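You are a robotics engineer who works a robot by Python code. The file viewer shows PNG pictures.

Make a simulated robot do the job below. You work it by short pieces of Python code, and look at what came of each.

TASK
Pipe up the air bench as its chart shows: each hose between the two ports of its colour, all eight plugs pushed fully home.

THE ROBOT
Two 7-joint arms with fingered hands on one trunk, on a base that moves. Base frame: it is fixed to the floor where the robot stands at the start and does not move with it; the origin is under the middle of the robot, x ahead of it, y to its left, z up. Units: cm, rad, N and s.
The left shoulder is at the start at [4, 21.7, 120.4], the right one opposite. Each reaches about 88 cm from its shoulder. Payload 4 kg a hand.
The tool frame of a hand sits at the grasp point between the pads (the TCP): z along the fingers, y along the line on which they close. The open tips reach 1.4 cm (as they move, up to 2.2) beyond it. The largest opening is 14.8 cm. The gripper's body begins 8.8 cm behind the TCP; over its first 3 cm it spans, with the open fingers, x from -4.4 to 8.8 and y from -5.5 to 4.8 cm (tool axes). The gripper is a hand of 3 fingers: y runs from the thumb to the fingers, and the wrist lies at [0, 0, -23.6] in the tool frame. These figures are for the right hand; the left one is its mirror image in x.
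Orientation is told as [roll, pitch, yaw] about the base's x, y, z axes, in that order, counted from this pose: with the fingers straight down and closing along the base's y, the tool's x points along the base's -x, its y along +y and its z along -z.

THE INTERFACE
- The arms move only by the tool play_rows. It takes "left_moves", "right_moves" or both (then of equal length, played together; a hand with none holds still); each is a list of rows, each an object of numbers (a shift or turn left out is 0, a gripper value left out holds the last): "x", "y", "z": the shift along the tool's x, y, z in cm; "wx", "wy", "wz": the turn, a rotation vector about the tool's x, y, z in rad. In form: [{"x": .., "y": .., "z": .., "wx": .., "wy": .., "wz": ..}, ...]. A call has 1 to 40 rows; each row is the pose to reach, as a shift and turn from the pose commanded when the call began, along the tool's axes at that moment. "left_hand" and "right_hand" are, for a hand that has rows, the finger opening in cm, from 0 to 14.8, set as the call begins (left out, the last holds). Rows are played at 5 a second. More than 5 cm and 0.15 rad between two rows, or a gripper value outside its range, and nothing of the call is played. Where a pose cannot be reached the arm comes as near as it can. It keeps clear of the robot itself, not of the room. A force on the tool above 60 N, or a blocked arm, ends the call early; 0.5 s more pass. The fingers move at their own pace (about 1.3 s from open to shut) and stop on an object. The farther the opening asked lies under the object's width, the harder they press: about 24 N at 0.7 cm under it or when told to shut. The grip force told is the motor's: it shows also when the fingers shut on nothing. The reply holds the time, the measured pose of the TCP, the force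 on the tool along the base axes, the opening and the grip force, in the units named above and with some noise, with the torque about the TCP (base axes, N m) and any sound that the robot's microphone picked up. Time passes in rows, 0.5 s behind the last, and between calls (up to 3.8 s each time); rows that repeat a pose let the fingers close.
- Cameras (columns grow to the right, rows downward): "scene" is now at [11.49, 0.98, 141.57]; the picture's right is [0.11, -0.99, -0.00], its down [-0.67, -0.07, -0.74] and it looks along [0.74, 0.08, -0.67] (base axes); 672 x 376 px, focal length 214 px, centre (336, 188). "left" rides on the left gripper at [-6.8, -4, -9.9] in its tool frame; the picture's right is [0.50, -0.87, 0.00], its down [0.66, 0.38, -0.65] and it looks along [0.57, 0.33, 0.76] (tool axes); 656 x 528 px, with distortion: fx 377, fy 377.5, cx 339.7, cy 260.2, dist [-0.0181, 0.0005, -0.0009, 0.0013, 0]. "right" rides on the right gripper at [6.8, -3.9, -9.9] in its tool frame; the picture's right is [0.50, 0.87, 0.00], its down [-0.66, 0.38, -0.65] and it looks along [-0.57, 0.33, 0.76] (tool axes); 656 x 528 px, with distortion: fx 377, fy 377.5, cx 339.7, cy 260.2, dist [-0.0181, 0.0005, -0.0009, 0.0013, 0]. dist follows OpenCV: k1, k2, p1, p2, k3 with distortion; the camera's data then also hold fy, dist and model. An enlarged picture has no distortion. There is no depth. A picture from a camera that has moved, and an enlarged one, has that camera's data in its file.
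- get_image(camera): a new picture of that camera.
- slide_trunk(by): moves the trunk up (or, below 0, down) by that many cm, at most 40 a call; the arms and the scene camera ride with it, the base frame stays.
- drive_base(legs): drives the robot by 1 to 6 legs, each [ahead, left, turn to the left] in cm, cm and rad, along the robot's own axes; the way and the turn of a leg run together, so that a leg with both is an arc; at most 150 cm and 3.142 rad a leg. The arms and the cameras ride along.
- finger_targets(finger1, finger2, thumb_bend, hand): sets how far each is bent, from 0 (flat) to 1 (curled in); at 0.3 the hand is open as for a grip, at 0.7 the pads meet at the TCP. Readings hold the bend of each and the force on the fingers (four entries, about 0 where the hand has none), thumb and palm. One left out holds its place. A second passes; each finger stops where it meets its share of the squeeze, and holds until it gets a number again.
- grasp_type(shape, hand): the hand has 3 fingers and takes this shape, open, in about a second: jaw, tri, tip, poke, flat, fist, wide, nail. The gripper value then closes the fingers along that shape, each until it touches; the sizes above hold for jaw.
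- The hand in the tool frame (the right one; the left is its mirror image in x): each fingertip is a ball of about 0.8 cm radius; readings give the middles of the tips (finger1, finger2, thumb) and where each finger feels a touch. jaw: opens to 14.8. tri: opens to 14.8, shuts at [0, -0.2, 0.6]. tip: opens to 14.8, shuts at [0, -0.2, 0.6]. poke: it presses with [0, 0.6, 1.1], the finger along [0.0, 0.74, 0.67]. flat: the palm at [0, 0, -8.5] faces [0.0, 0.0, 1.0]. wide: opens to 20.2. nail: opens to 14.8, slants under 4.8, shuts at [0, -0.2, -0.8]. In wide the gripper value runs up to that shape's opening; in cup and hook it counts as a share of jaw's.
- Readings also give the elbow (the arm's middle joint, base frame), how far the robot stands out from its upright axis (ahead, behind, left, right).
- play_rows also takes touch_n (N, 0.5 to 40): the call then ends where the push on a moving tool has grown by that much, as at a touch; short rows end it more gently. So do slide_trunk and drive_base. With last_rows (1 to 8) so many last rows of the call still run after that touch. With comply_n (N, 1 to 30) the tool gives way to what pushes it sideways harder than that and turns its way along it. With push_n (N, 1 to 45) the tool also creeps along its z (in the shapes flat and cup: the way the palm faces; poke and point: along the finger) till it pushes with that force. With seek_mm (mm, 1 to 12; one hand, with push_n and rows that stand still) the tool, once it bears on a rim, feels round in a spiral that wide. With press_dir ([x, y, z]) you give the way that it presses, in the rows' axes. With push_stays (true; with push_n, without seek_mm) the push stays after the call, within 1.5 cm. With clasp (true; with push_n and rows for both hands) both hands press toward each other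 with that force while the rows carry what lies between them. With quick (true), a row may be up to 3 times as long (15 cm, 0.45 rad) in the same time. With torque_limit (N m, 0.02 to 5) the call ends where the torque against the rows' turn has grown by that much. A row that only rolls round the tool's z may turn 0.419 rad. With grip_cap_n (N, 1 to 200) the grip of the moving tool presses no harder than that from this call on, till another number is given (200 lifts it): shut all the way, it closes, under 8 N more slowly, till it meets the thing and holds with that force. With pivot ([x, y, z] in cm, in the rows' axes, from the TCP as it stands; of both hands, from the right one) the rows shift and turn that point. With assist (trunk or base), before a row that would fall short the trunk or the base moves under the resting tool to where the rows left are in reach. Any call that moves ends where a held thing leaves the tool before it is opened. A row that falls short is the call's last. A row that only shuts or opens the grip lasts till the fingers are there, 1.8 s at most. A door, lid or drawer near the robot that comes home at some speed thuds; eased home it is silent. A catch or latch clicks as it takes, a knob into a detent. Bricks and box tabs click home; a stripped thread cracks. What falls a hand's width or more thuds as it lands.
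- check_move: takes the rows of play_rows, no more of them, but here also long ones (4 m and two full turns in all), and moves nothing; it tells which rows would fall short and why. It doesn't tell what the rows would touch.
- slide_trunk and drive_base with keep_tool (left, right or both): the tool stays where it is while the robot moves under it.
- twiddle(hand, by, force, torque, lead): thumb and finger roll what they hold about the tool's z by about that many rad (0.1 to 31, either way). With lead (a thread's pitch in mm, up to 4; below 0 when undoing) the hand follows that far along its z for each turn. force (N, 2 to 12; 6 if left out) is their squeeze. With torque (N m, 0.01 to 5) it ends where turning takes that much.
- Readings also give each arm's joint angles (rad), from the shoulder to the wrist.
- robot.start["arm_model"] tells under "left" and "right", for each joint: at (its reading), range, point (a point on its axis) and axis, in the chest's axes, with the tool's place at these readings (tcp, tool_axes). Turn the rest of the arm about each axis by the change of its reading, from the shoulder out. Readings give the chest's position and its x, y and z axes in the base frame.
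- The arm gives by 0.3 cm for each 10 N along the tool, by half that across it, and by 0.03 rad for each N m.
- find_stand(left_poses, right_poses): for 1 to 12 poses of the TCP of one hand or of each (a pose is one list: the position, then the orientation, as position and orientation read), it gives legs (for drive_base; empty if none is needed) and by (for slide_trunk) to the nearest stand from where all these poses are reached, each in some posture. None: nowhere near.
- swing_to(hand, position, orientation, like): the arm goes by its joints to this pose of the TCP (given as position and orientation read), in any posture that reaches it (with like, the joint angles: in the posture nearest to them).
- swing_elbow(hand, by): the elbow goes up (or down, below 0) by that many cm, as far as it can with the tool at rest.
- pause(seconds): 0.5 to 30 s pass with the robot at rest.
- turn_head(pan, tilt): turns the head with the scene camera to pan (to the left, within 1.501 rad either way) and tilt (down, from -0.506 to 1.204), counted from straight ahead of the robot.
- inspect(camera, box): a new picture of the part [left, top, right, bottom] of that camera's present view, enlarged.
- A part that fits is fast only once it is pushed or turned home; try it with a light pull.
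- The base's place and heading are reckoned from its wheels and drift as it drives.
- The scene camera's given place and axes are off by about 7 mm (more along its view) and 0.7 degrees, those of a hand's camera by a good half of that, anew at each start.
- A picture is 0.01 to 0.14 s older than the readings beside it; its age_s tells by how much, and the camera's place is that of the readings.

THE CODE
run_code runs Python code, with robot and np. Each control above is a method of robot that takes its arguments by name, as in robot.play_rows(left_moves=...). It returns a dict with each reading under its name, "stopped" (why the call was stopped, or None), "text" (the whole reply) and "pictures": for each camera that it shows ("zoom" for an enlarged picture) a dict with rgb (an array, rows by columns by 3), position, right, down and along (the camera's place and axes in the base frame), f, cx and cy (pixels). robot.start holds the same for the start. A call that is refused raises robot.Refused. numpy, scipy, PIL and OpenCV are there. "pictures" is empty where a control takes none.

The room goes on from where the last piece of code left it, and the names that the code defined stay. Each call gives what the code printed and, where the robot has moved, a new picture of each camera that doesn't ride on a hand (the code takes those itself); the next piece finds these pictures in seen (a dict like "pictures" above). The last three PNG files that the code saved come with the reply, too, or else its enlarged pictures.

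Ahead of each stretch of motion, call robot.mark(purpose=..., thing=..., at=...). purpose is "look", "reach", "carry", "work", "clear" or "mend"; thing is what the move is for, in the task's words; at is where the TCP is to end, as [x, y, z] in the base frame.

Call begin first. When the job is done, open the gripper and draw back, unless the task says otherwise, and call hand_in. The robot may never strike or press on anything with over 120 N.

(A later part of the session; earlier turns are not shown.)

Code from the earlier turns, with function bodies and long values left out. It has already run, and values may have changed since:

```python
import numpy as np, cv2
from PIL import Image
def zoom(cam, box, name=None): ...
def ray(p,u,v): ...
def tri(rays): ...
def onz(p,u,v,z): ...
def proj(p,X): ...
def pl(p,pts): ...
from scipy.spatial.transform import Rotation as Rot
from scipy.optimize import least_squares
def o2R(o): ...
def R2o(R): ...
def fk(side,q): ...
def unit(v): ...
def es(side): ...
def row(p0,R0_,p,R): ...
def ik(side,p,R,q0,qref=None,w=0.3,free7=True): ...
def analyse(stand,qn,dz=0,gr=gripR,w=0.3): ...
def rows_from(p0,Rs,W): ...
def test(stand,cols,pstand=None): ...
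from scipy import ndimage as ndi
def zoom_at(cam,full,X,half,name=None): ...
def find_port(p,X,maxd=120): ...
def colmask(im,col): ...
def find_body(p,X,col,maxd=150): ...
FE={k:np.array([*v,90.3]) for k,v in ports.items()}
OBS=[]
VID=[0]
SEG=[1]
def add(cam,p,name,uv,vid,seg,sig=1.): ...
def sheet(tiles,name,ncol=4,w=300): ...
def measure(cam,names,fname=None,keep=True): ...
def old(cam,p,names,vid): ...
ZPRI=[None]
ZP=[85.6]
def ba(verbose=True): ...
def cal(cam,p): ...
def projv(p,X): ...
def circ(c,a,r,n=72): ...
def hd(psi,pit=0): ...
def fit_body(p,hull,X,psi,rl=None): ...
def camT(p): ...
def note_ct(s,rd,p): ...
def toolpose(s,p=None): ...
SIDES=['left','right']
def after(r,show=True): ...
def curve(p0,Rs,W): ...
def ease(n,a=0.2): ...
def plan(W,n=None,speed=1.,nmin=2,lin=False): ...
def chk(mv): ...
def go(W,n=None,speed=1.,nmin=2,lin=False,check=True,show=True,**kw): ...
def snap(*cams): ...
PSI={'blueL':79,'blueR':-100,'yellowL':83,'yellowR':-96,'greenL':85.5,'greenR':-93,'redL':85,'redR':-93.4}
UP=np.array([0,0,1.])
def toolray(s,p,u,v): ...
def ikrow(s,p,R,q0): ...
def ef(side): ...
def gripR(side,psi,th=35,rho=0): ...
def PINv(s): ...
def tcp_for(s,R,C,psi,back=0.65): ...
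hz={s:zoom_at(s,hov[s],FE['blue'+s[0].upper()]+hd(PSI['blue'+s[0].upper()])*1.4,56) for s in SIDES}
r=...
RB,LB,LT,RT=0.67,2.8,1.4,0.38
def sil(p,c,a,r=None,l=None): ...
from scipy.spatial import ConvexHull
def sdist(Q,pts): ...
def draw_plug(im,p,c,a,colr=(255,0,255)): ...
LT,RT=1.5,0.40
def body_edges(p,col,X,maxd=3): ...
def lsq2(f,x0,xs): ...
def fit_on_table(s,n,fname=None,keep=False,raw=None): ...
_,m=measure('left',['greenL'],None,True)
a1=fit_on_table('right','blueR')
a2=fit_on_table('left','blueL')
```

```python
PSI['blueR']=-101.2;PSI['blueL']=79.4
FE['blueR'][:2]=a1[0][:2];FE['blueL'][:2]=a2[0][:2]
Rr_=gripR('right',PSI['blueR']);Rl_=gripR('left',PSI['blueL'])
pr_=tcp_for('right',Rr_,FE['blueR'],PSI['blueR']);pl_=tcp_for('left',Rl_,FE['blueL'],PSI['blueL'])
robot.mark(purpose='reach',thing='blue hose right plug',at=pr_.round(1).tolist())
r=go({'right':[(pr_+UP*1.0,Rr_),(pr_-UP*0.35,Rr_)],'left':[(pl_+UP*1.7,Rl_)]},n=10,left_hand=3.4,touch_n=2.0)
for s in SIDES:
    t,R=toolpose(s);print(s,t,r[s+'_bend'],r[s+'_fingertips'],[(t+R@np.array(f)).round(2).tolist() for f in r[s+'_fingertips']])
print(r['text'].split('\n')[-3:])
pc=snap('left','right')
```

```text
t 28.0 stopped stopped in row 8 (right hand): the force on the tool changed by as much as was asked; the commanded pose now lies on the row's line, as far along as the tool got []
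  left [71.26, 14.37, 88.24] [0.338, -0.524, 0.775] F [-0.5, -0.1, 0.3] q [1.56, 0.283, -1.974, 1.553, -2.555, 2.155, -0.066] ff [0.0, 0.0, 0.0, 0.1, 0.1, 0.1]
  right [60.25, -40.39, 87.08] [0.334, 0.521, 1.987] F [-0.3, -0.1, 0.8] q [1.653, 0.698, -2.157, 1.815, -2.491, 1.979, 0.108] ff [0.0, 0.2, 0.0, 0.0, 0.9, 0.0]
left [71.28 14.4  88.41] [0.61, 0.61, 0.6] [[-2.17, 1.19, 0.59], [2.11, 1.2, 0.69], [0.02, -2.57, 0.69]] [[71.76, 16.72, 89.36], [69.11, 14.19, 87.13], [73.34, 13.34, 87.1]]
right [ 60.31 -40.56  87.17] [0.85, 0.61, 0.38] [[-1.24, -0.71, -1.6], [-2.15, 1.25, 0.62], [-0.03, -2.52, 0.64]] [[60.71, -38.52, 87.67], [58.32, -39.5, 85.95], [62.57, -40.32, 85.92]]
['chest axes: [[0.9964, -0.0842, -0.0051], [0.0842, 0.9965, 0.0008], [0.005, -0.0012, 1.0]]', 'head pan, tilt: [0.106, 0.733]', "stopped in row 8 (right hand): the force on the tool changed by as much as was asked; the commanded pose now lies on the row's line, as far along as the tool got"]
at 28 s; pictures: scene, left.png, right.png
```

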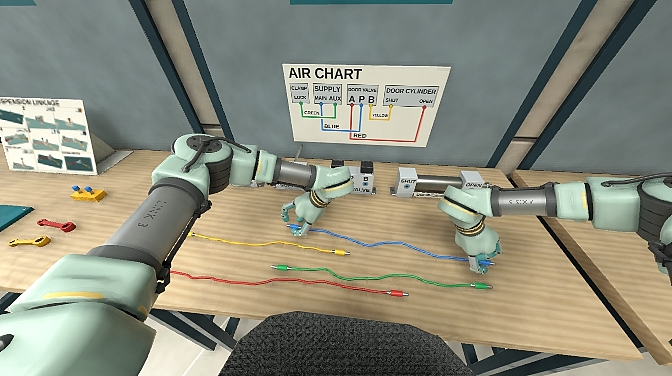

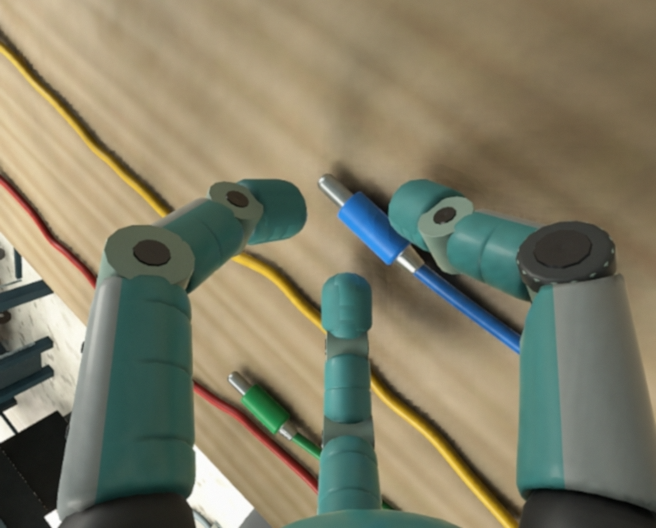

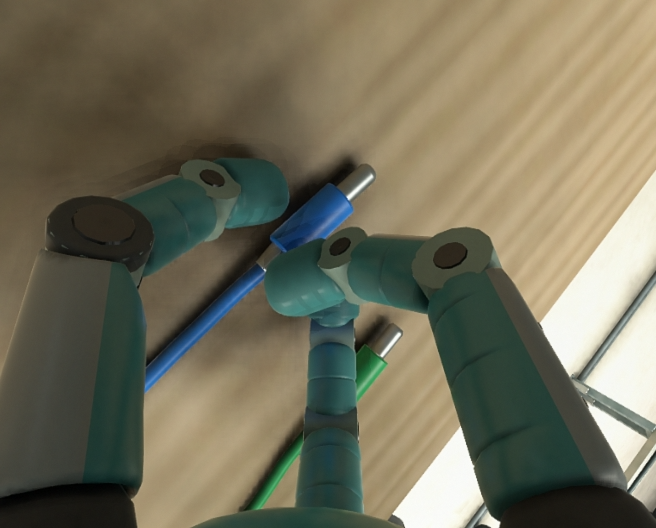

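```python
print('\n'.join(l for l in r['text'].split('\n') if 'right' in l))
zoom('right',[130,110,430,350],'a.png');zoom('scene',[430,215,542,278],'b.png');None
```

```text
right_position: [60.25, -40.39, 87.08]
right_orientation: [0.334, 0.521, 1.987]
right_wrist_force: [-0.3, -0.1, 0.8]
right_wrist_torque: [0.02, -0.01, 0.03]
right_finger_gap: 1.64
right_grasp_force: 0.6
right_shape: fingers
right_bend: [0.85, 0.61, 0.38]
right_finger forces: [0.0, 0.2, 0.0, 0.0, 0.9, 0.0]
right_fingertips: [[-1.24, -0.71, -1.6], [-2.15, 1.25, 0.62], [-0.03, -2.52, 0.64]]
right_touch: [-, -, [-0.39, -2.41, 1.51]]
right_joint angles: [1.653, 0.698, -2.157, 1.815, -2.491, 1.979, 0.108]
right_elbow: [47.57, -46.55, 121.02]
right joints allow a turn about the tool's z of: [3.142, -3.316]
stopped in row 8 (right hand): the force on the tool changed by as much as was asked; the commanded pose now lies on the row's line, as far along as the tool got
at 28 s; pictures: a.png, b.png
```

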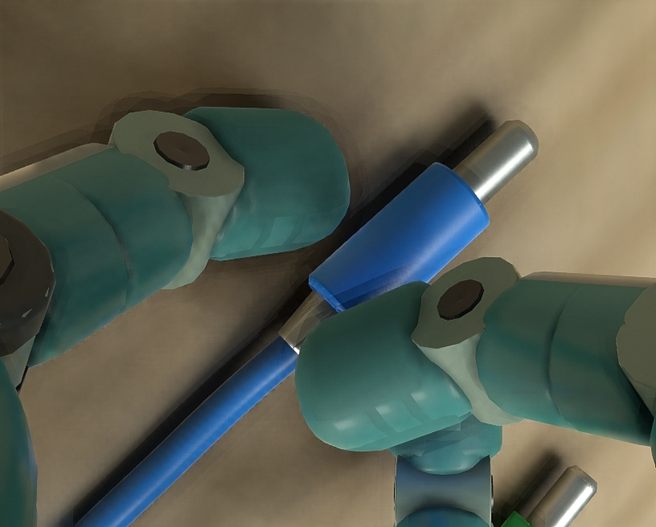

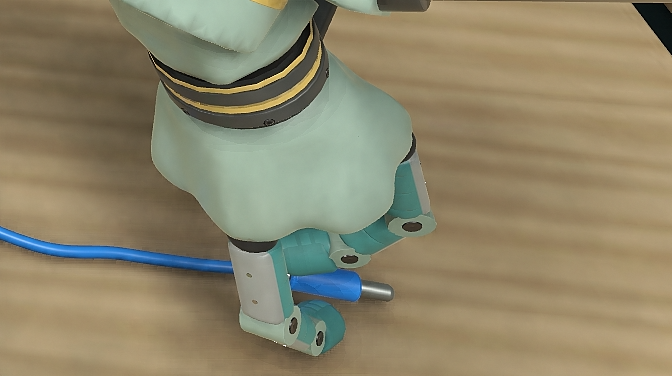

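```python
def fstate(r,s):
    print(s,'bend',r[s+'_bend'],'tips',r[s+'_fingertips'],'ff',r[s+'_finger forces'],'grip',r[s+'_grasp_force'],'touch',r.get(s+'_touch'),'F',r[s+'_wrist_force'])
r=robot.finger_targets(hand='right',finger2=0.70,thumb_bend=0.70);after(r,False);fstate(r,'right')
r=robot.finger_targets(hand='left',finger1=0.85);after(r,False);fstate(r,'right');fstate(r,'left')
pc=snap('left','right');zoom('scene',[430,215,542,278],'b.png');None
```

```text
right bend [0.85, 0.69, 0.68] tips [[-1.24, -0.71, -1.6], [-0.65, 0.7, 0.65], [0.01, -1.23, 0.56]] ff [0.0, 7.0, 0.0, 0.1, 7.6, 0.1] grip 7.1 touch [None, [-0.68, 0.19, 0.92], [-0.3, -0.74, 0.9]] F [0.8, -0.1, 0.3]
right bend [0.85, 0.69, 0.68] tips [[-1.24, -0.71, -1.6], [-0.77, 0.68, 0.65], [0.02, -1.26, 0.69]] ff [0.0, 7.9, 0.0, 0.0, 8.8, 0.1] grip 8.4 touch [None, [-0.64, 0.22, 0.88], [-0.26, -0.78, 0.84]] F [0.6, -1.0, 0.6]
left bend [0.82, 0.61, 0.6] tips [[0.84, -0.46, -1.23], [2.11, 1.2, 0.69], [0.02, -2.57, 0.69]] ff [0.1, 0.0, 0.1, 0.0, 0.0, 0.1] grip 0.1 touch None F [-0.6, 0.2, -0.4]
at 30 s; pictures: scene, left.png, right.png, b.png
```

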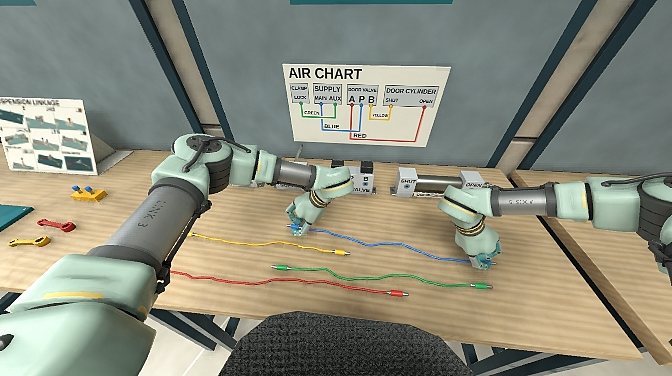

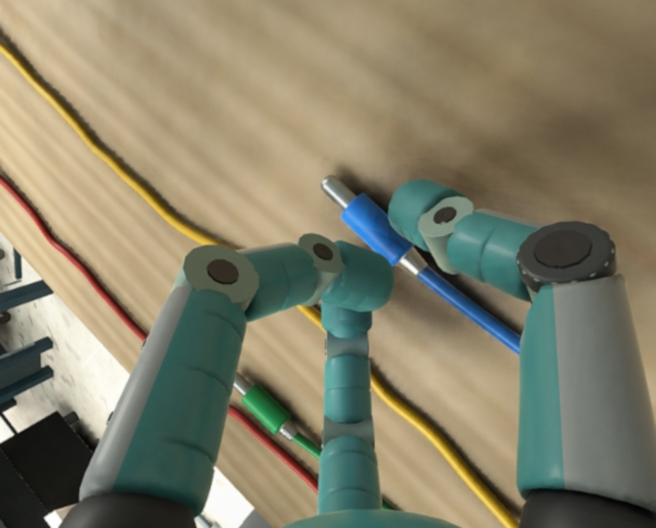

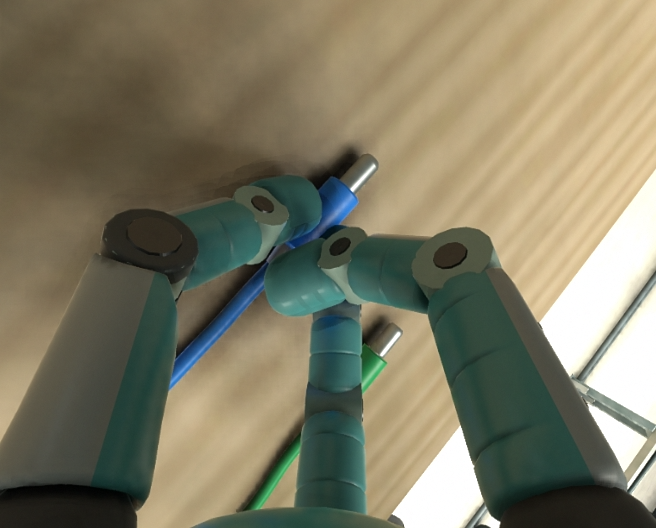

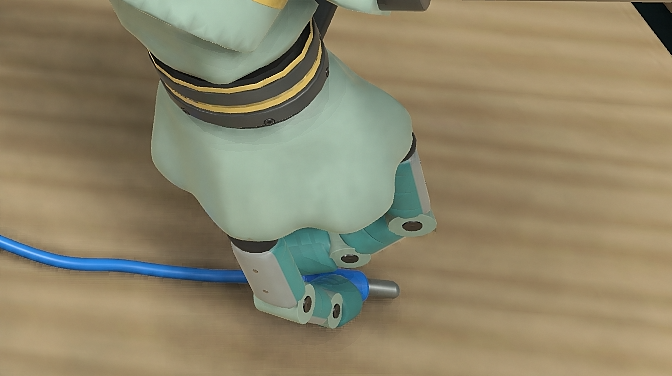

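```python
robot.mark(purpose='mend',thing='blue hose right plug',at=[60.3,-40.5,86.8])
r=robot.finger_targets(hand='right',finger2=0.64,thumb_bend=0.64);after(r,False);fstate(r,'right');fstate(r,'left')
ZPRI[0]=85.73;e=ba(False)
a1=fit_on_table('right','blueR','a.png');a2=fit_on_table('left','blueL','b.png')
for s in SIDES:
    t,R=toolpose(s);print(s,t,[(t+R@np.array(f)).round(2).tolist() for f in r[s+'_fingertips']])
```

```text
right bend [0.85, 0.64, 0.65] tips [[-1.24, -0.71, -1.6], [-1.62, 1.02, 0.56], [0.03, -1.4, 0.12]] ff [0.0, 0.1, 0.1, 0.0, 0.1, 0.1] grip 0.1 touch None F [-0.2, -0.1, 0.1]
left bend [0.85, 0.61, 0.39] tips [[1.21, -0.71, -1.68], [2.11, 1.2, 0.69], [-0.03, -2.58, 0.66]] ff [0.0, 0.0, 0.0, 0.1, 0.1, 0.0] grip 0.1 touch None F [0.2, -0.3, 0.7]
{'scene': ([-0.45, -0.01, -0.65], [-0.21, -0.04, 0.07]), 'left': ([-0.27, -0.43, -0.11], [-0.13, -0.35, 0.22]), 'right': ([0.46, 0.14, 0.34], [-0.24, -0.15, -0.14])} seg [[-0.236, -0.054, 0.003]] zplug 85.72 rms 0.033
blueR fit [ 60.15 -40.92 -97.11   0.69] 0.686 was [ 60.2  -40.62  85.72] -101.2 med 0.28
blueL fit [71.36 14.64 78.61  0.68] 0.68 was [71.36 14.75 85.73] 79.4 med 0.45
left [71.25 14.39 88.4 ] [[70.88, 12.31, 88.96], [69.09, 14.17, 87.12], [73.35, 13.34, 87.13]]
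right [ 60.3  -40.53  87.17] [[60.7, -38.48, 87.66], [58.72, -39.79, 86.2], [61.6, -40.29, 86.69]]
at 32 s; pictures: scene, a.png, b.png
```

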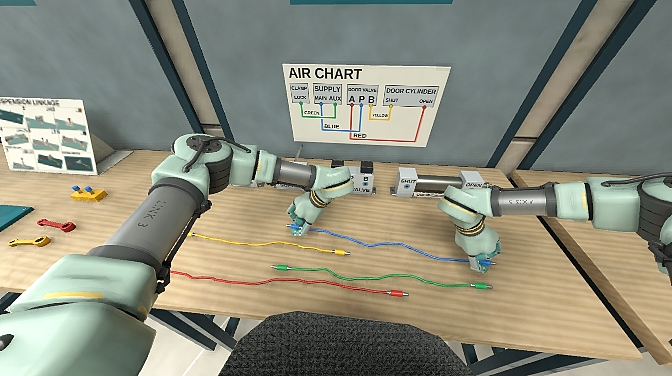

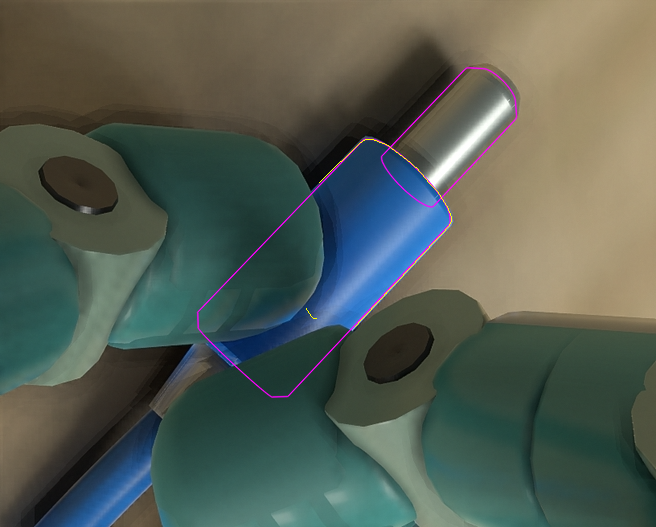

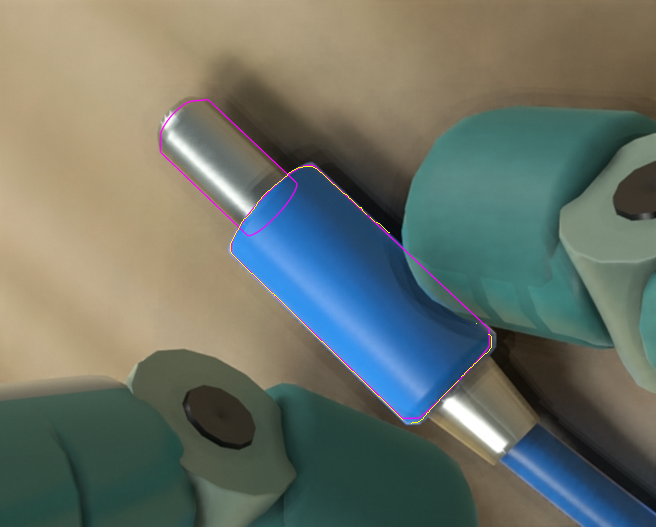

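```python
s='right';FE['blueR'][:2]=a1[0][:2];PSI['blueR']=a1[1]
OBS[:]=[dict(o,name='blueR_0') if o['name']=='blueR' else o for o in OBS];FE['blueR_0']=np.array([60.2,-40.62,85.72])
def PINv(s): return -0.72*ef(s)+np.array([0,0,0.62])
tips=np.array(r[s+'_fingertips'])
for rho in (-5,5):
    R=gripR(s,PSI['blueR'],35,rho);print(rho,(tips@R.T)[:,2])
rho=min((-5,5),key=lambda a:(tips[2]@gripR(s,PSI['blueR'],35,a).T)[2])
R=gripR(s,PSI['blueR'],35,rho);p=tcp_for(s,R,FE['blueR'],PSI['blueR'],back=0.5);print(p,toolpose(s)[0])
r=go({s:[(p-UP*0.1,R)]},n=5,lin=True,touch_n=2.5);fstate(r,s)
t,R=toolpose(s);print(s,t,[(t+R@np.array(f)).round(2).tolist() for f in r[s+'_fingertips']])
r=robot.finger_targets(hand=s,finger2=0.71,thumb_bend=0.71);after(r,False);fstate(r,s);fstate(r,'left')
t,R=toolpose(s);print(s,t,[(t+R@np.array(f)).round(2).tolist() for f in r[s+'_fingertips']],[(t+R@np.array(f)).round(2).tolist() for f in r[s+'_touch'] if f])
pc=snap('right');fit_on_table('right','blueR','a.png');zoom('scene',[430,215,542,278],'b.png');None
```

```text
-5 [ 0.49 -0.82 -0.59]
5 [ 0.49 -1.11 -0.38]
[ 60.26 -40.67  86.64] [ 60.3  -40.53  87.17]
t 33.3 stopped stopped in row 5 (right hand): the force on the tool changed by as much as was asked; the commanded pose now lies on the row's line, as far along as the tool got []
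  left [71.25, 14.37, 88.26] [0.338, -0.524, 0.775] F [-0.7, -0.1, -0.8] q [1.56, 0.283, -1.972, 1.553, -2.557, 2.155, -0.066] ff [0.0, 0.0, 0.0, 0.0, 0.0, 0.0]
  right [60.16, -40.57, 86.85] [0.402, 0.481, 2.08] F [1.6, -1.5, 4.2] q [1.655, 0.682, -2.175, 1.787, -2.457, 1.965, 0.014] ff [0.1, 4.0, 0.0, 0.0, 0.1, 0.0]
right bend [0.85, 0.64, 0.64] tips [[-1.24, -0.71, -1.6], [-1.69, 1.08, 0.58], [0.1, -1.14, -0.29]] ff [0.1, 4.0, 0.0, 0.0, 0.1, 0.0] grip 1.7 touch [None, [-1.81, 0.55, 1.53], None] F [1.6, -1.5, 4.2]
right [ 60.24 -40.52  86.93] [[60.55, -38.45, 87.42], [58.47, -39.84, 86.05], [61.34, -40.1, 86.82]]
right bend [0.86, 0.67, 0.75] tips [[-1.29, -0.79, -1.93], [-1.01, 0.55, 0.77], [0.01, 0.04, -0.15]] ff [0.1, 5.3, 0.0, 0.0, 0.1, 0.0] grip 2.3 touch [None, [-0.94, 0.29, 1.29], None] F [-1.6, 0.1, 4.8]
left bend [0.85, 0.61, 0.39] tips [[1.21, -0.71, -1.68], [2.11, 1.2, 0.69], [-0.03, -2.58, 0.66]] ff [0.0, 0.0, 0.0, 0.0, 0.0, 0.0] grip 0.0 touch None F [1.1, 1.0, 0.1]
right [ 60.16 -40.51  86.86] [[60.57, -38.2, 87.57], [59.12, -40.32, 85.97], [60.15, -40.45, 87.0]] [[59.3, -40.59, 85.48]]
blueR fit [ 60.4  -41.04 -97.95   0.68] 0.68 was [ 60.15 -40.92  85.72] -97.10622234270636 med 0.4
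at 35 s; pictures: scene, right.png, a.png, b.png
```

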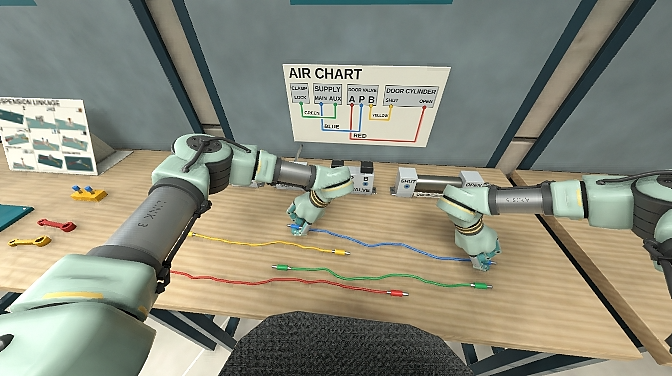

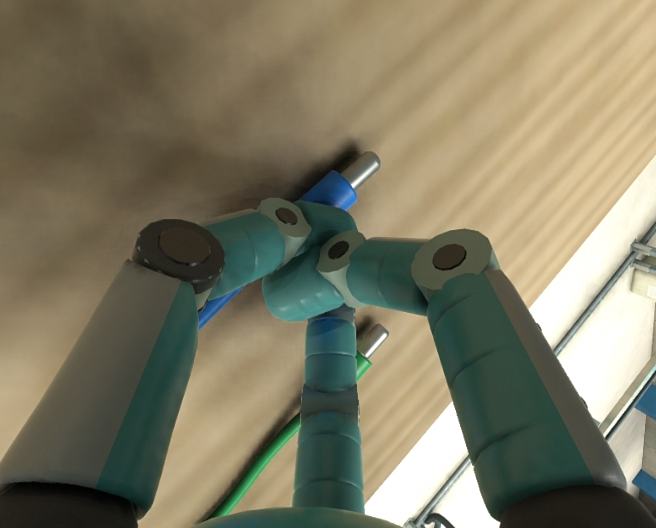

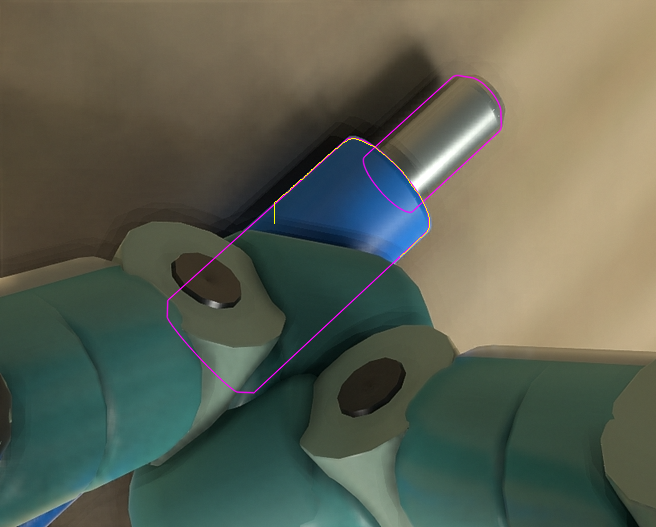

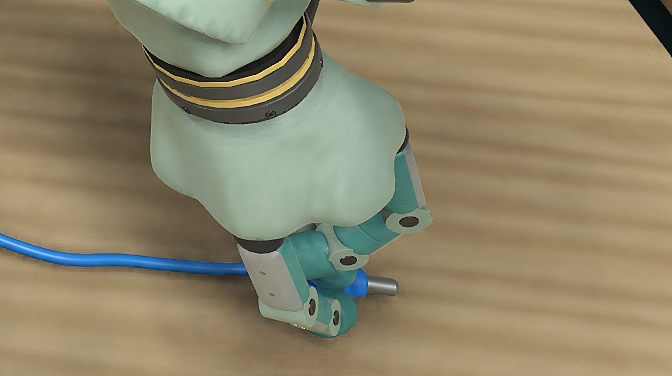

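```python
robot.mark(purpose='mend',thing='blue hose plugs',at=[60.4,-40.7,89.0])
PSI['blueR']=-98;FE['blueR'][:2]=[60.4,-41.04]
W={}
for s in SIDES:
    n='blue'+s[0].upper();R=gripR(s,PSI[n]);W[s]=[(tcp_for(s,R,FE[n],PSI[n])+UP*3.0,R)]
r=go(W,n=4)
def ef(side): return np.array([0,-1.,0])
mv={}
for s in SIDES:
    n='blue'+s[0].upper();t,Rs=toolpose(s);w=Rot.from_matrix(Rs.T@gripR(s,PSI[n])).as_rotvec();print(s,w)
    mv[s+'_moves']=[dict(wz=float(w[2]*u)) for u in ease(9,0.25)]
print(chk(mv))
if chk(mv):
    r=after(robot.play_rows(**mv,left_hand=2.6,right_hand=2.6))
    for s in SIDES: fstate(r,s)
pc=snap('left','right')
```

```text
t 36.1 stopped None []
  left [71.13, 14.42, 89.65] [0.336, -0.523, 0.774] F [0.0, 1.1, 0.0] q [1.623, 0.274, -2.014, 1.573, -2.477, 2.121, -0.04] ff [0.0, 0.0, 0.0, 0.0, 0.1, 0.0]
  right [60.56, -40.69, 89.62] [0.334, 0.519, 2.05] F [-0.2, 0.1, -0.2] q [1.731, 0.717, -2.175, 1.873, -2.487, 1.993, 0.051] ff [0.0, 0.0, 0.1, 0.1, 0.0, 0.1]
left [-0.    0.   -2.09]
right [-0.   0.   2.1]
True
t 38.5 stopped None []
  left [71.45, 14.42, 89.61] [-0.61, -0.002, 2.956] F [0.0, 0.3, -0.9] q [1.59, 0.286, -1.97, 1.564, -2.536, 2.166, 2.012] ff [0.1, 0.1, 0.0, 0.0, 0.2, 0.0]
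  right [60.57, -40.69, 89.46] [-0.611, -0.007, -0.137] F [-0.2, 0.4, 0.0] q [1.614, 0.759, -2.014, 1.871, -2.649, 2.155, 2.033] ff [0.1, 0.1, 0.0, 0.0, 0.0, 0.1]
left bend [0.65, 0.65, 0.62] tips [[-1.53, 0.94, 0.49], [1.54, 0.93, 0.51], [0.03, -2.14, 0.51]] ff [0.1, 0.1, 0.0, 0.0, 0.2, 0.0] grip 0.1 touch None F [0.0, 0.3, -0.9]
right bend [0.63, 0.63, 0.63] tips [[1.73, 1.14, 0.58], [-1.75, 1.16, 0.65], [-0.05, -2.07, 0.63]] ff [0.1, 0.1, 0.0, 0.0, 0.0, 0.1] grip 0.1 touch None F [-0.2, 0.4, 0.0]
at 38 s; pictures: scene, left.png, right.png
```

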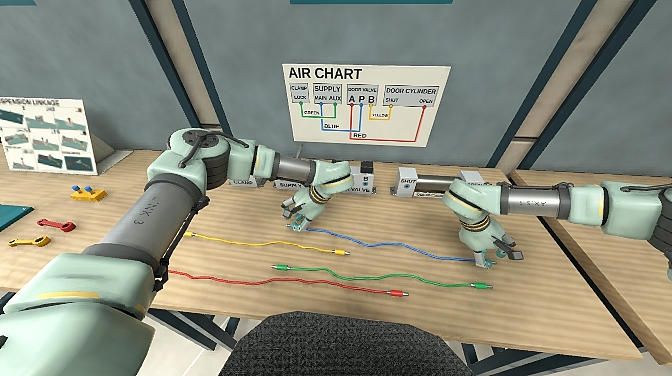

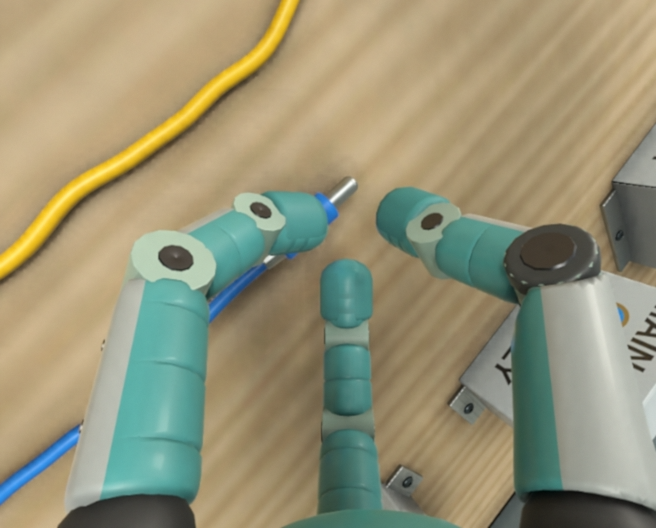

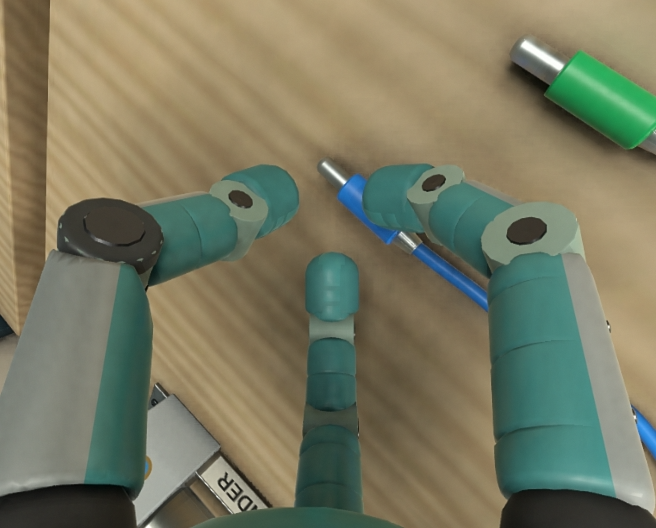

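```python
r=robot.finger_targets(hand='right',finger1=0.63,finger2=0.63,thumb_bend=0.88);after(r,False)
for s in SIDES: fstate(r,s)
if max(abs(np.array(r['left_bend'])-0.63))<0.012:
    r=robot.finger_targets(hand='left',finger1=0.63,finger2=0.63,thumb_bend=0.88);after(r,False)
    for s in SIDES: fstate(r,s)
pc=snap('left','right')
```

```text
left bend [0.63, 0.63, 0.63] tips [[-1.83, 0.96, 0.53], [1.88, 1.03, 0.6], [-0.06, -2.16, 0.65]] ff [0.0, 0.1, 0.1, 0.0, 0.1, 0.1] grip 0.1 touch None F [-0.2, -0.3, -0.3]
right bend [0.63, 0.63, 0.91] tips [[1.73, 1.14, 0.58], [-1.75, 1.16, 0.65], [0.07, 2.0, -2.11]] ff [0.0, 0.0, 0.0, 0.0, 0.0, 0.0] grip 0.0 touch None F [0.3, 0.0, 1.1]
left bend [0.63, 0.63, 0.91] tips [[-1.83, 0.96, 0.53], [1.88, 1.03, 0.6], [0.04, 1.84, -2.01]] ff [0.0, 0.0, 0.0, 0.0, 0.0, 0.1] grip 0.1 touch None F [-0.8, 0.2, -0.6]
right bend [0.63, 0.63, 0.89] tips [[1.73, 1.14, 0.58], [-1.75, 1.16, 0.65], [-0.03, 2.08, -1.85]] ff [0.0, 0.0, 0.0, 0.0, 0.0, 0.0] grip 0.0 touch None F [-0.1, -0.6, -0.2]
at 41 s; pictures: scene, left.png, right.png
```

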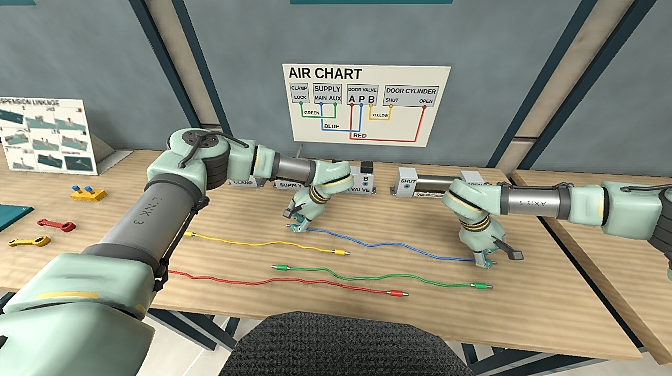

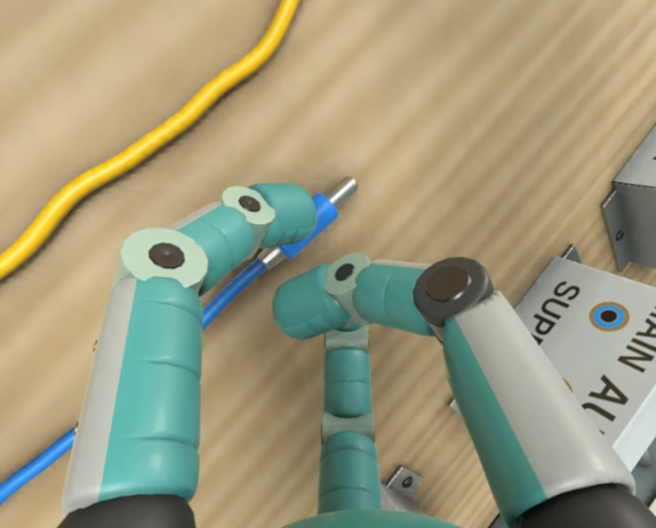

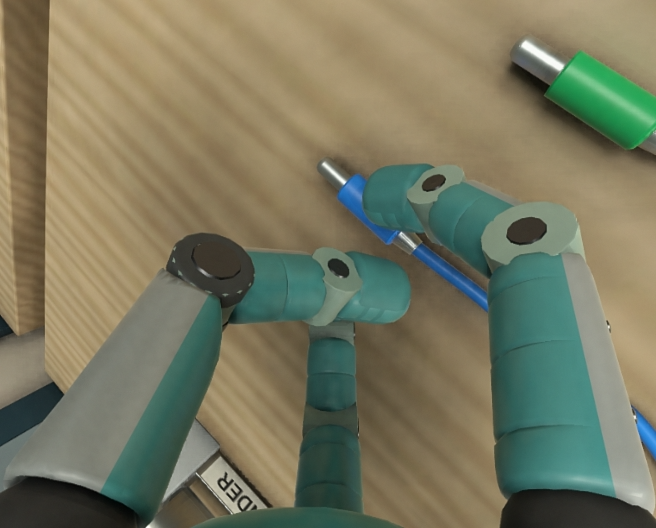

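```python
fit_on_table('left','blueL','a.png',True);fit_on_table('right','greenR','b.png',True)
_,m=measure('left',['MAIN'],None,True);print(m.keys())
ZPRI[0]=85.78;e=ba()
for o,ee in zip(OBS,e):
    if o['cam']!='scene' and o['vid']>3: print(o['cam'],o['name'],o['vid'],ee)
FE['blueR'][2]=ZP[0]
a1=fit_on_table('right','blueR','c.png');a2=fit_on_table('left','blueL')
```

```text
blueL fit [71.24 14.47 77.64  0.61] 0.614 was [71.36 14.75 85.73] 79.4 med 0.51
greenR fit [ 53.61 -36.5  -94.23   0.66] 0.656 was [ 53.46 -36.52  85.73] -93 med 0.33
dict_keys(['MAIN'])
A [88.3   1.18 90.41] n 5 maxres 0.03
AUX [89.35 15.85 90.4 ] n 3 maxres 0.02
B [87.56 -9.14 90.42] n 5 maxres 0.04
LOCK [90.89 37.61 90.4 ] n 5 maxres 0.04
MAIN [89.86 21.87 90.34] n 6 maxres 0.06
OPEN [ 84.91 -45.75  90.41] n 2 maxres 0.0
P [87.94 -3.98 90.41] n 5 maxres 0.03
SHUT [ 86.48 -23.86  90.46] n 3 maxres 0.05
blueL [71.39 14.55 85.77] n 9 maxres 0.11
greenL [57.36 15.71 85.76] n 7 maxres 0.1
greenR [ 53.63 -36.58  85.76] n 4 maxres 0.1
redL [56.15 51.39 85.77] n 3 maxres 0.12
redR [ 51.23 -14.56  85.76] n 5 maxres 0.08
yellowL [67.86 47.68 85.77] n 2 maxres 0.03
yellowR [62.4  -0.16 85.76] n 2 maxres 0.05
{'scene': ([-0.25, 0.01, -0.5], [-0.18, -0.12, 0.02]), 'left': ([-0.13, -0.31, -0.22], [0.0, -0.35, 0.73]), 'right': ([0.42, 0.1, 0.39], [-0.28, -0.2, -0.19])} seg [[-0.25, -0.004, 0.002]] zplug 85.77 rms 0.037
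right blueR_0 5 [ 0.03 -0.05]
left blueL 6 [ 0.07 -0.09]
left greenL 6 [-0.05 -0.03]
right blueR_0 7 [0.13 0.02]
left blueL 8 [ 0.02 -0.01]
left blueL 9 [-0.09  0.02]
right blueR_0 10 [-0.08 -0.01]
left greenL 12 [0.05 0.06]
left blueL 13 [ 0.02 -0.02]
right greenR 14 [ 0.   -0.01]
left MAIN 15 [-0.    0.02]
blueR fit [ 60.4  -40.96 -97.46   0.67] 0.666 was [ 60.4  -41.04  85.77] -98 med 0.24
blueL fit [71.4  14.53 77.6   0.62] 0.625 was [71.39 14.55 85.77] 79.4 med 0.5
at 41 s; pictures: a.png, b.png, c.png
```

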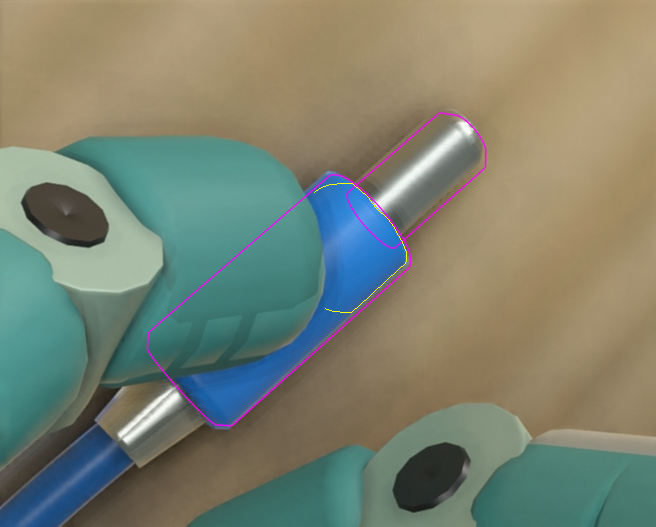

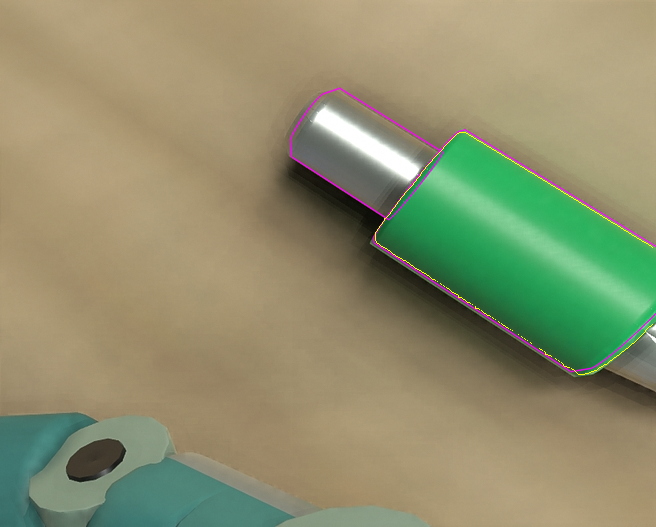

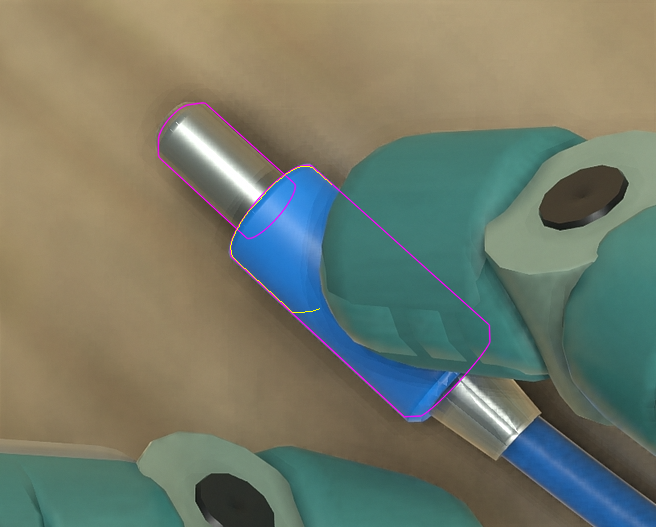

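```python
def body_edges(p,col,X,maxd=3):
    im=p['rgb'];sc=p['f']/((np.array(X)-p['position'])@p['along'])
    m=colmask(im,col).astype(np.uint8);m=cv2.morphologyEx(m,cv2.MORPH_CLOSE,np.ones((3,3),np.uint8));m=ndi.binary_fill_holes(m).astype(np.uint8)
    k=int(sc*0.09)|1;m=cv2.morphologyEx(m,cv2.MORPH_OPEN,cv2.getStructuringElement(cv2.MORPH_ELLIPSE,(k,k)))
    lab,n=ndi.label(m);u,v=proj(p,X);best=None
    for i in range(1,n+1):
        mi=lab==i
        if mi.sum()<0.3*sc*sc: continue
        yy,xx=np.nonzero(mi);d=np.hypot(xx-u,yy-v).min()
        if d<maxd*sc and (best is None or d<best[0]): best=(d,mi)
    if best is None: return None
    c=max(cv2.findContours(best[1].astype(np.uint8),cv2.RETR_EXTERNAL,cv2.CHAIN_APPROX_NONE)[0],key=len);h=cv2.convexHull(c);c=c[:,0,:]
    hsv=cv2.cvtColor(cv2.GaussianBlur(im,(0,0),1.5),cv2.COLOR_RGB2HSV).astype(float)
    teal=((hsv[...,0]*2>(152 if col=='green' else 125))&(hsv[...,0]*2<192)&(hsv[...,1]>55)).astype(np.uint8);teal=cv2.morphologyEx(teal,cv2.MORPH_OPEN,np.ones((11,11),np.uint8));dt=ndi.distance_transform_edt(1-teal) if teal.any() else np.full(teal.shape,99.)
    keep=[(cv2.pointPolygonTest(h,(float(x),float(y)),True)<2.5) and dt[y,x]>10 and 2<x<im.shape[1]-3 and 2<y<im.shape[0]-3 for x,y in c]
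    return c[np.array(keep)].astype(float)
a1=fit_on_table('right','blueR');a2=fit_on_table('left','blueL')
FE['blueR'][:2]=a1[0][:2];PSI['blueR']=a1[1];FE['blueL'][:2]=a2[0][:2];PSI['blueL']=79
def PINv(s): return np.array([0,0.72,0.62])
def wt(r,s,key='_fingertips'):
    t,R=toolpose(s);return [None if f is None else (t+R@np.array(f)).round(2).tolist() for f in (r.get(s+key) or [])]
TG={}
for s in SIDES:
    n='blue'+s[0].upper();R=gripR(s,PSI[n]);TG[s]=(tcp_for(s,R,FE[n],PSI[n],back=0.5),R)
robot.mark(purpose='reach',thing='blue hose plugs',at=TG['right'][0].round(1).tolist())
r=go({s:[(TG[s][0]+UP*1.4,TG[s][1]),(TG[s][0]+UP*0.15,TG[s][1])] for s in SIDES},n=10,touch_n=1.5)
for s in SIDES: fstate(r,s);print(TG[s][0],toolpose(s)[0],wt(r,s),wt(r,s,'_touch'))
pc=snap('left','right')
```

```text
blueR fit [ 60.39 -40.96 -97.29   0.67] 0.667 was [ 60.4  -41.04  85.77] -98 med 0.26
blueL fit [71.36 14.53 77.88  0.67] 0.667 was [71.39 14.55 85.77] 79.4 med 0.25
t 44.0 stopped stopped in row 10 (left hand): the force on the tool changed by as much as was asked; the commanded pose now lies on the row's line, as far along as the tool got []
  left [71.31, 14.3, 87.1] [-0.61, -0.003, 2.946] F [0.3, 0.7, 2.0] q [1.534, 0.274, -1.977, 1.531, -2.56, 2.128, 2.03] ff [1.6, 0.9, 0.1, 0.1, 0.0, 0.0]
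  right [60.43, -40.54, 87.05] [-0.608, -0.003, -0.127] F [0.3, -0.3, 1.8] q [1.583, 0.737, -2.058, 1.843, -2.625, 2.065, 2.098] ff [0.4, 0.9, 0.0, 0.0, 0.0, 0.0]
left bend [0.63, 0.63, 0.88] tips [[-1.83, 0.96, 0.53], [1.88, 1.03, 0.6], [-0.01, 1.99, -1.83]] ff [1.6, 0.9, 0.1, 0.1, 0.0, 0.0] grip 1.4 touch [[-1.45, 1.39, 1.62], [1.51, 1.47, 1.46], None] F [0.3, 0.7, 2.0]
[71.31 14.26 86.69] [71.32 14.29 87.1 ] [[69.43, 14.17, 86.13], [73.06, 13.44, 86.01], [70.79, 11.66, 87.46]] [[69.85, 14.36, 84.99], [72.72, 13.64, 85.06], None]
right bend [0.63, 0.63, 0.88] tips [[1.77, 1.09, 0.6], [-1.83, 1.05, 0.58], [0.0, 1.92, -1.86]] ff [0.4, 0.9, 0.0, 0.0, 0.0, 0.0] grip 1.1 touch [[1.52, 1.37, 1.4], [-1.47, 1.4, 1.61], None] F [0.3, -0.3, 1.8]
[ 60.43 -40.7   86.69] [ 60.47 -40.64  87.02] [[58.79, -39.87, 85.9], [62.35, -40.35, 85.95], [60.8, -38.02, 87.45]] [[59.01, -40.13, 85.09], [61.96, -40.61, 84.91], None]
at 44 s; pictures: scene, left.png, right.png
```

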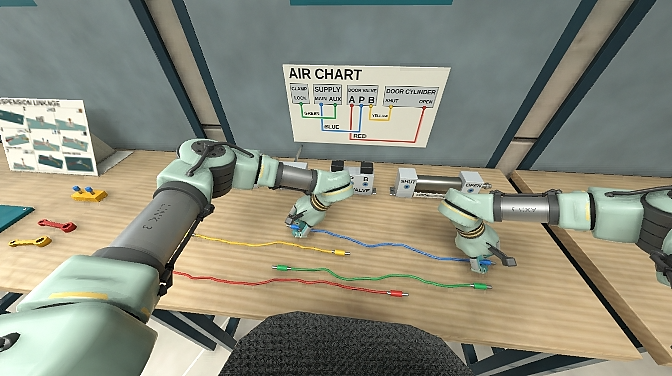

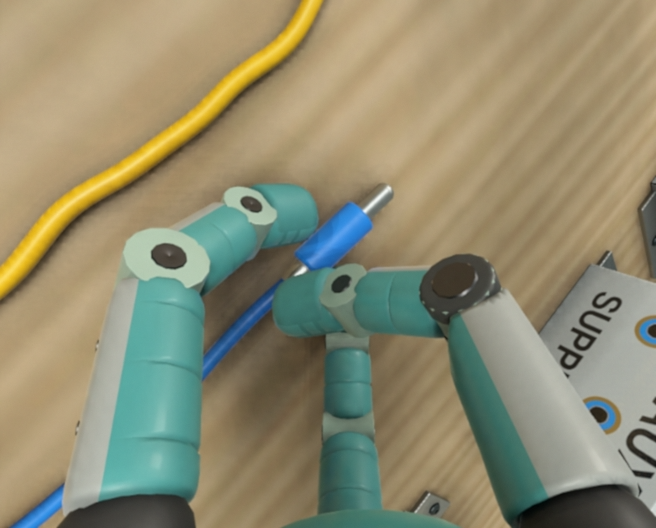

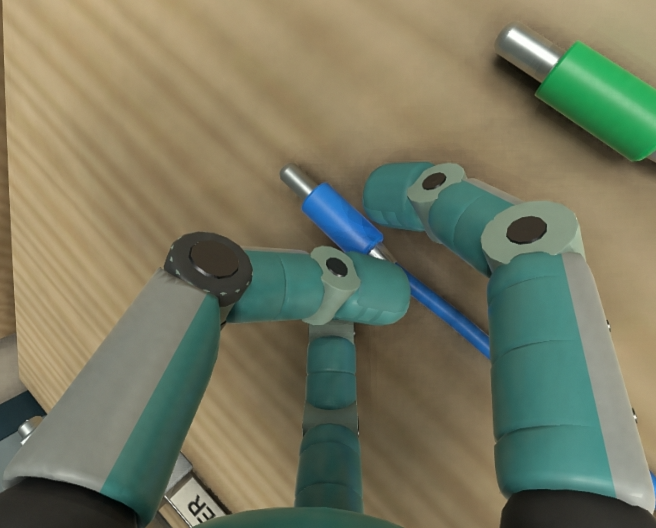

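```python
PRE={s:fit_on_table(s,'blue'+s[0].upper()) for s in SIDES}
s='right'
r=robot.finger_targets(hand=s,finger1=0.70,finger2=0.70);after(r,False);fstate(r,s);print(wt(r,s),wt(r,s,'_touch'))
pc=snap('right');fit_on_table('right','blueR','a.png');None
```

```text
blueL fit [71.47 14.55 77.9   0.67] 0.67 was [71.36 14.53 85.77] 79 med 0.32
blueR fit [ 60.33 -40.88 -96.68   0.66] 0.661 was [ 60.39 -40.96  85.77] -97.29154739716957 med 0.36
right bend [0.65, 0.67, 0.92] tips [[1.51, 0.59, 0.89], [-1.02, 0.48, 0.82], [0.0, 1.92, -1.86]] ff [2.9, 2.4, 0.0, 0.0, 0.1, 0.0] grip 2.5 touch [[0.89, 0.68, 0.99], [-0.42, 0.74, 0.94], None] F [0.1, -0.2, 0.1]
[[58.7, -40.55, 85.94], [61.21, -40.92, 86.07], [60.54, -38.1, 87.44]] [[59.32, -40.61, 85.81], [60.63, -40.7, 85.82], None]
blueR fit [  59.65  -41.14 -104.9     0.66] 0.661 was [ 60.39 -40.96  85.77] -97.29154739716957 med 0.26
at 45 s; pictures: scene, right.png, a.png
```

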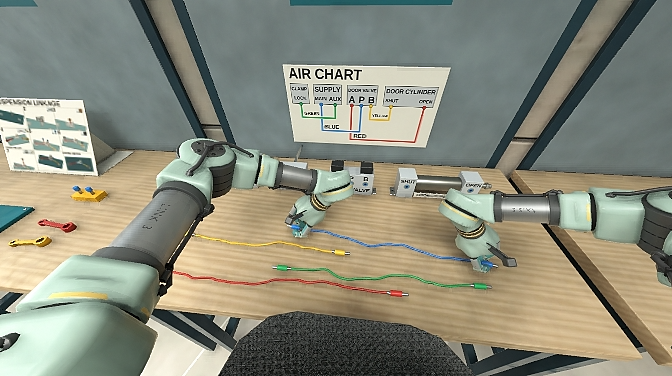

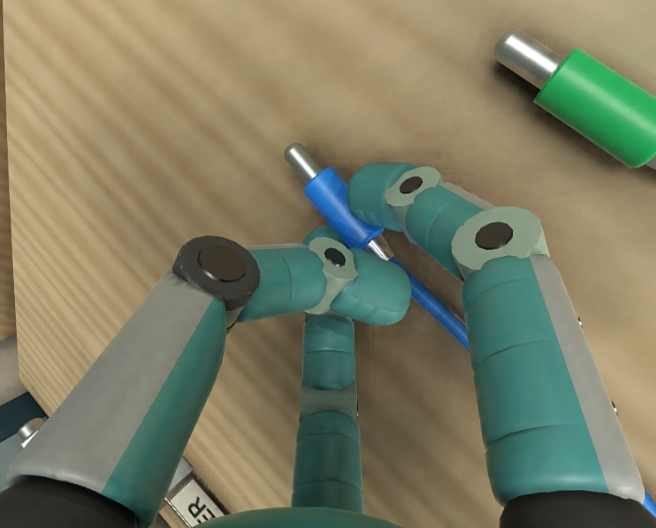

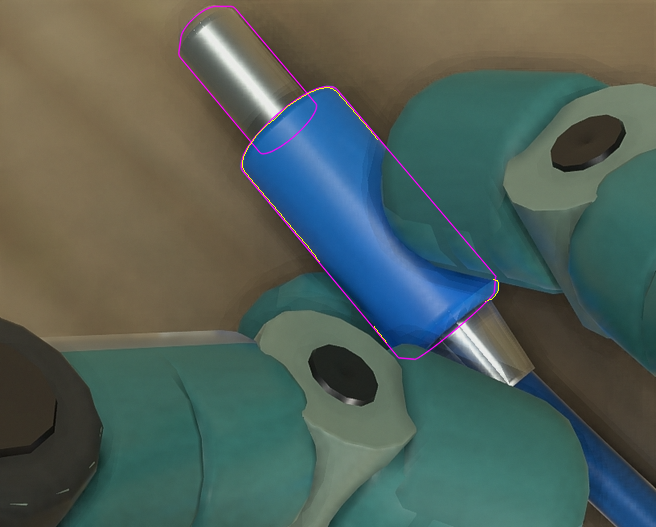

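```python
r=robot.pause(seconds=0.5);after(r,False);fstate(r,s);print(wt(r,s),wt(r,s,'_touch'),r['right_position'],r['right_orientation'],r['right_wrist_torque']);fstate(r,'left')
pc=snap('right');fit_on_table('right','blueR','a.png');zoom('scene',[430,225,542,288],'b.png');None
```

```text
right bend [0.65, 0.67, 0.9] tips [[1.51, 0.59, 0.89], [-1.02, 0.48, 0.82], [0.0, 1.92, -1.86]] ff [2.9, 2.4, 0.0, 0.0, 0.1, 0.1] grip 2.6 touch [[0.9, 0.75, 0.95], [-0.46, 0.66, 1.01], None] F [-1.0, -0.4, -0.3]
[[58.71, -40.55, 85.94], [61.21, -40.92, 86.07], [60.54, -38.1, 87.44]] [[59.33, -40.53, 85.8], [60.66, -40.81, 85.81], None] [60.3, -40.61, 87.0] [-0.608, -0.003, -0.127] [-0.01, -0.01, 0.0]
left bend [0.63, 0.63, 0.9] tips [[-1.76, 1.12, 0.68], [1.81, 1.11, 0.67], [-0.01, 1.99, -1.83]] ff [1.0, 1.9, 0.0, 0.1, 0.0, 0.1] grip 1.6 touch [[-1.36, 1.53, 1.51], [1.48, 1.39, 1.59], None] F [0.2, 0.4, 2.6]
blueR fit [  59.65  -41.13 -104.51    0.66] 0.662 was [ 60.39 -40.96  85.77] -97.29154739716957 med 0.32
at 46 s; pictures: scene, right.png, a.png, b.png
```

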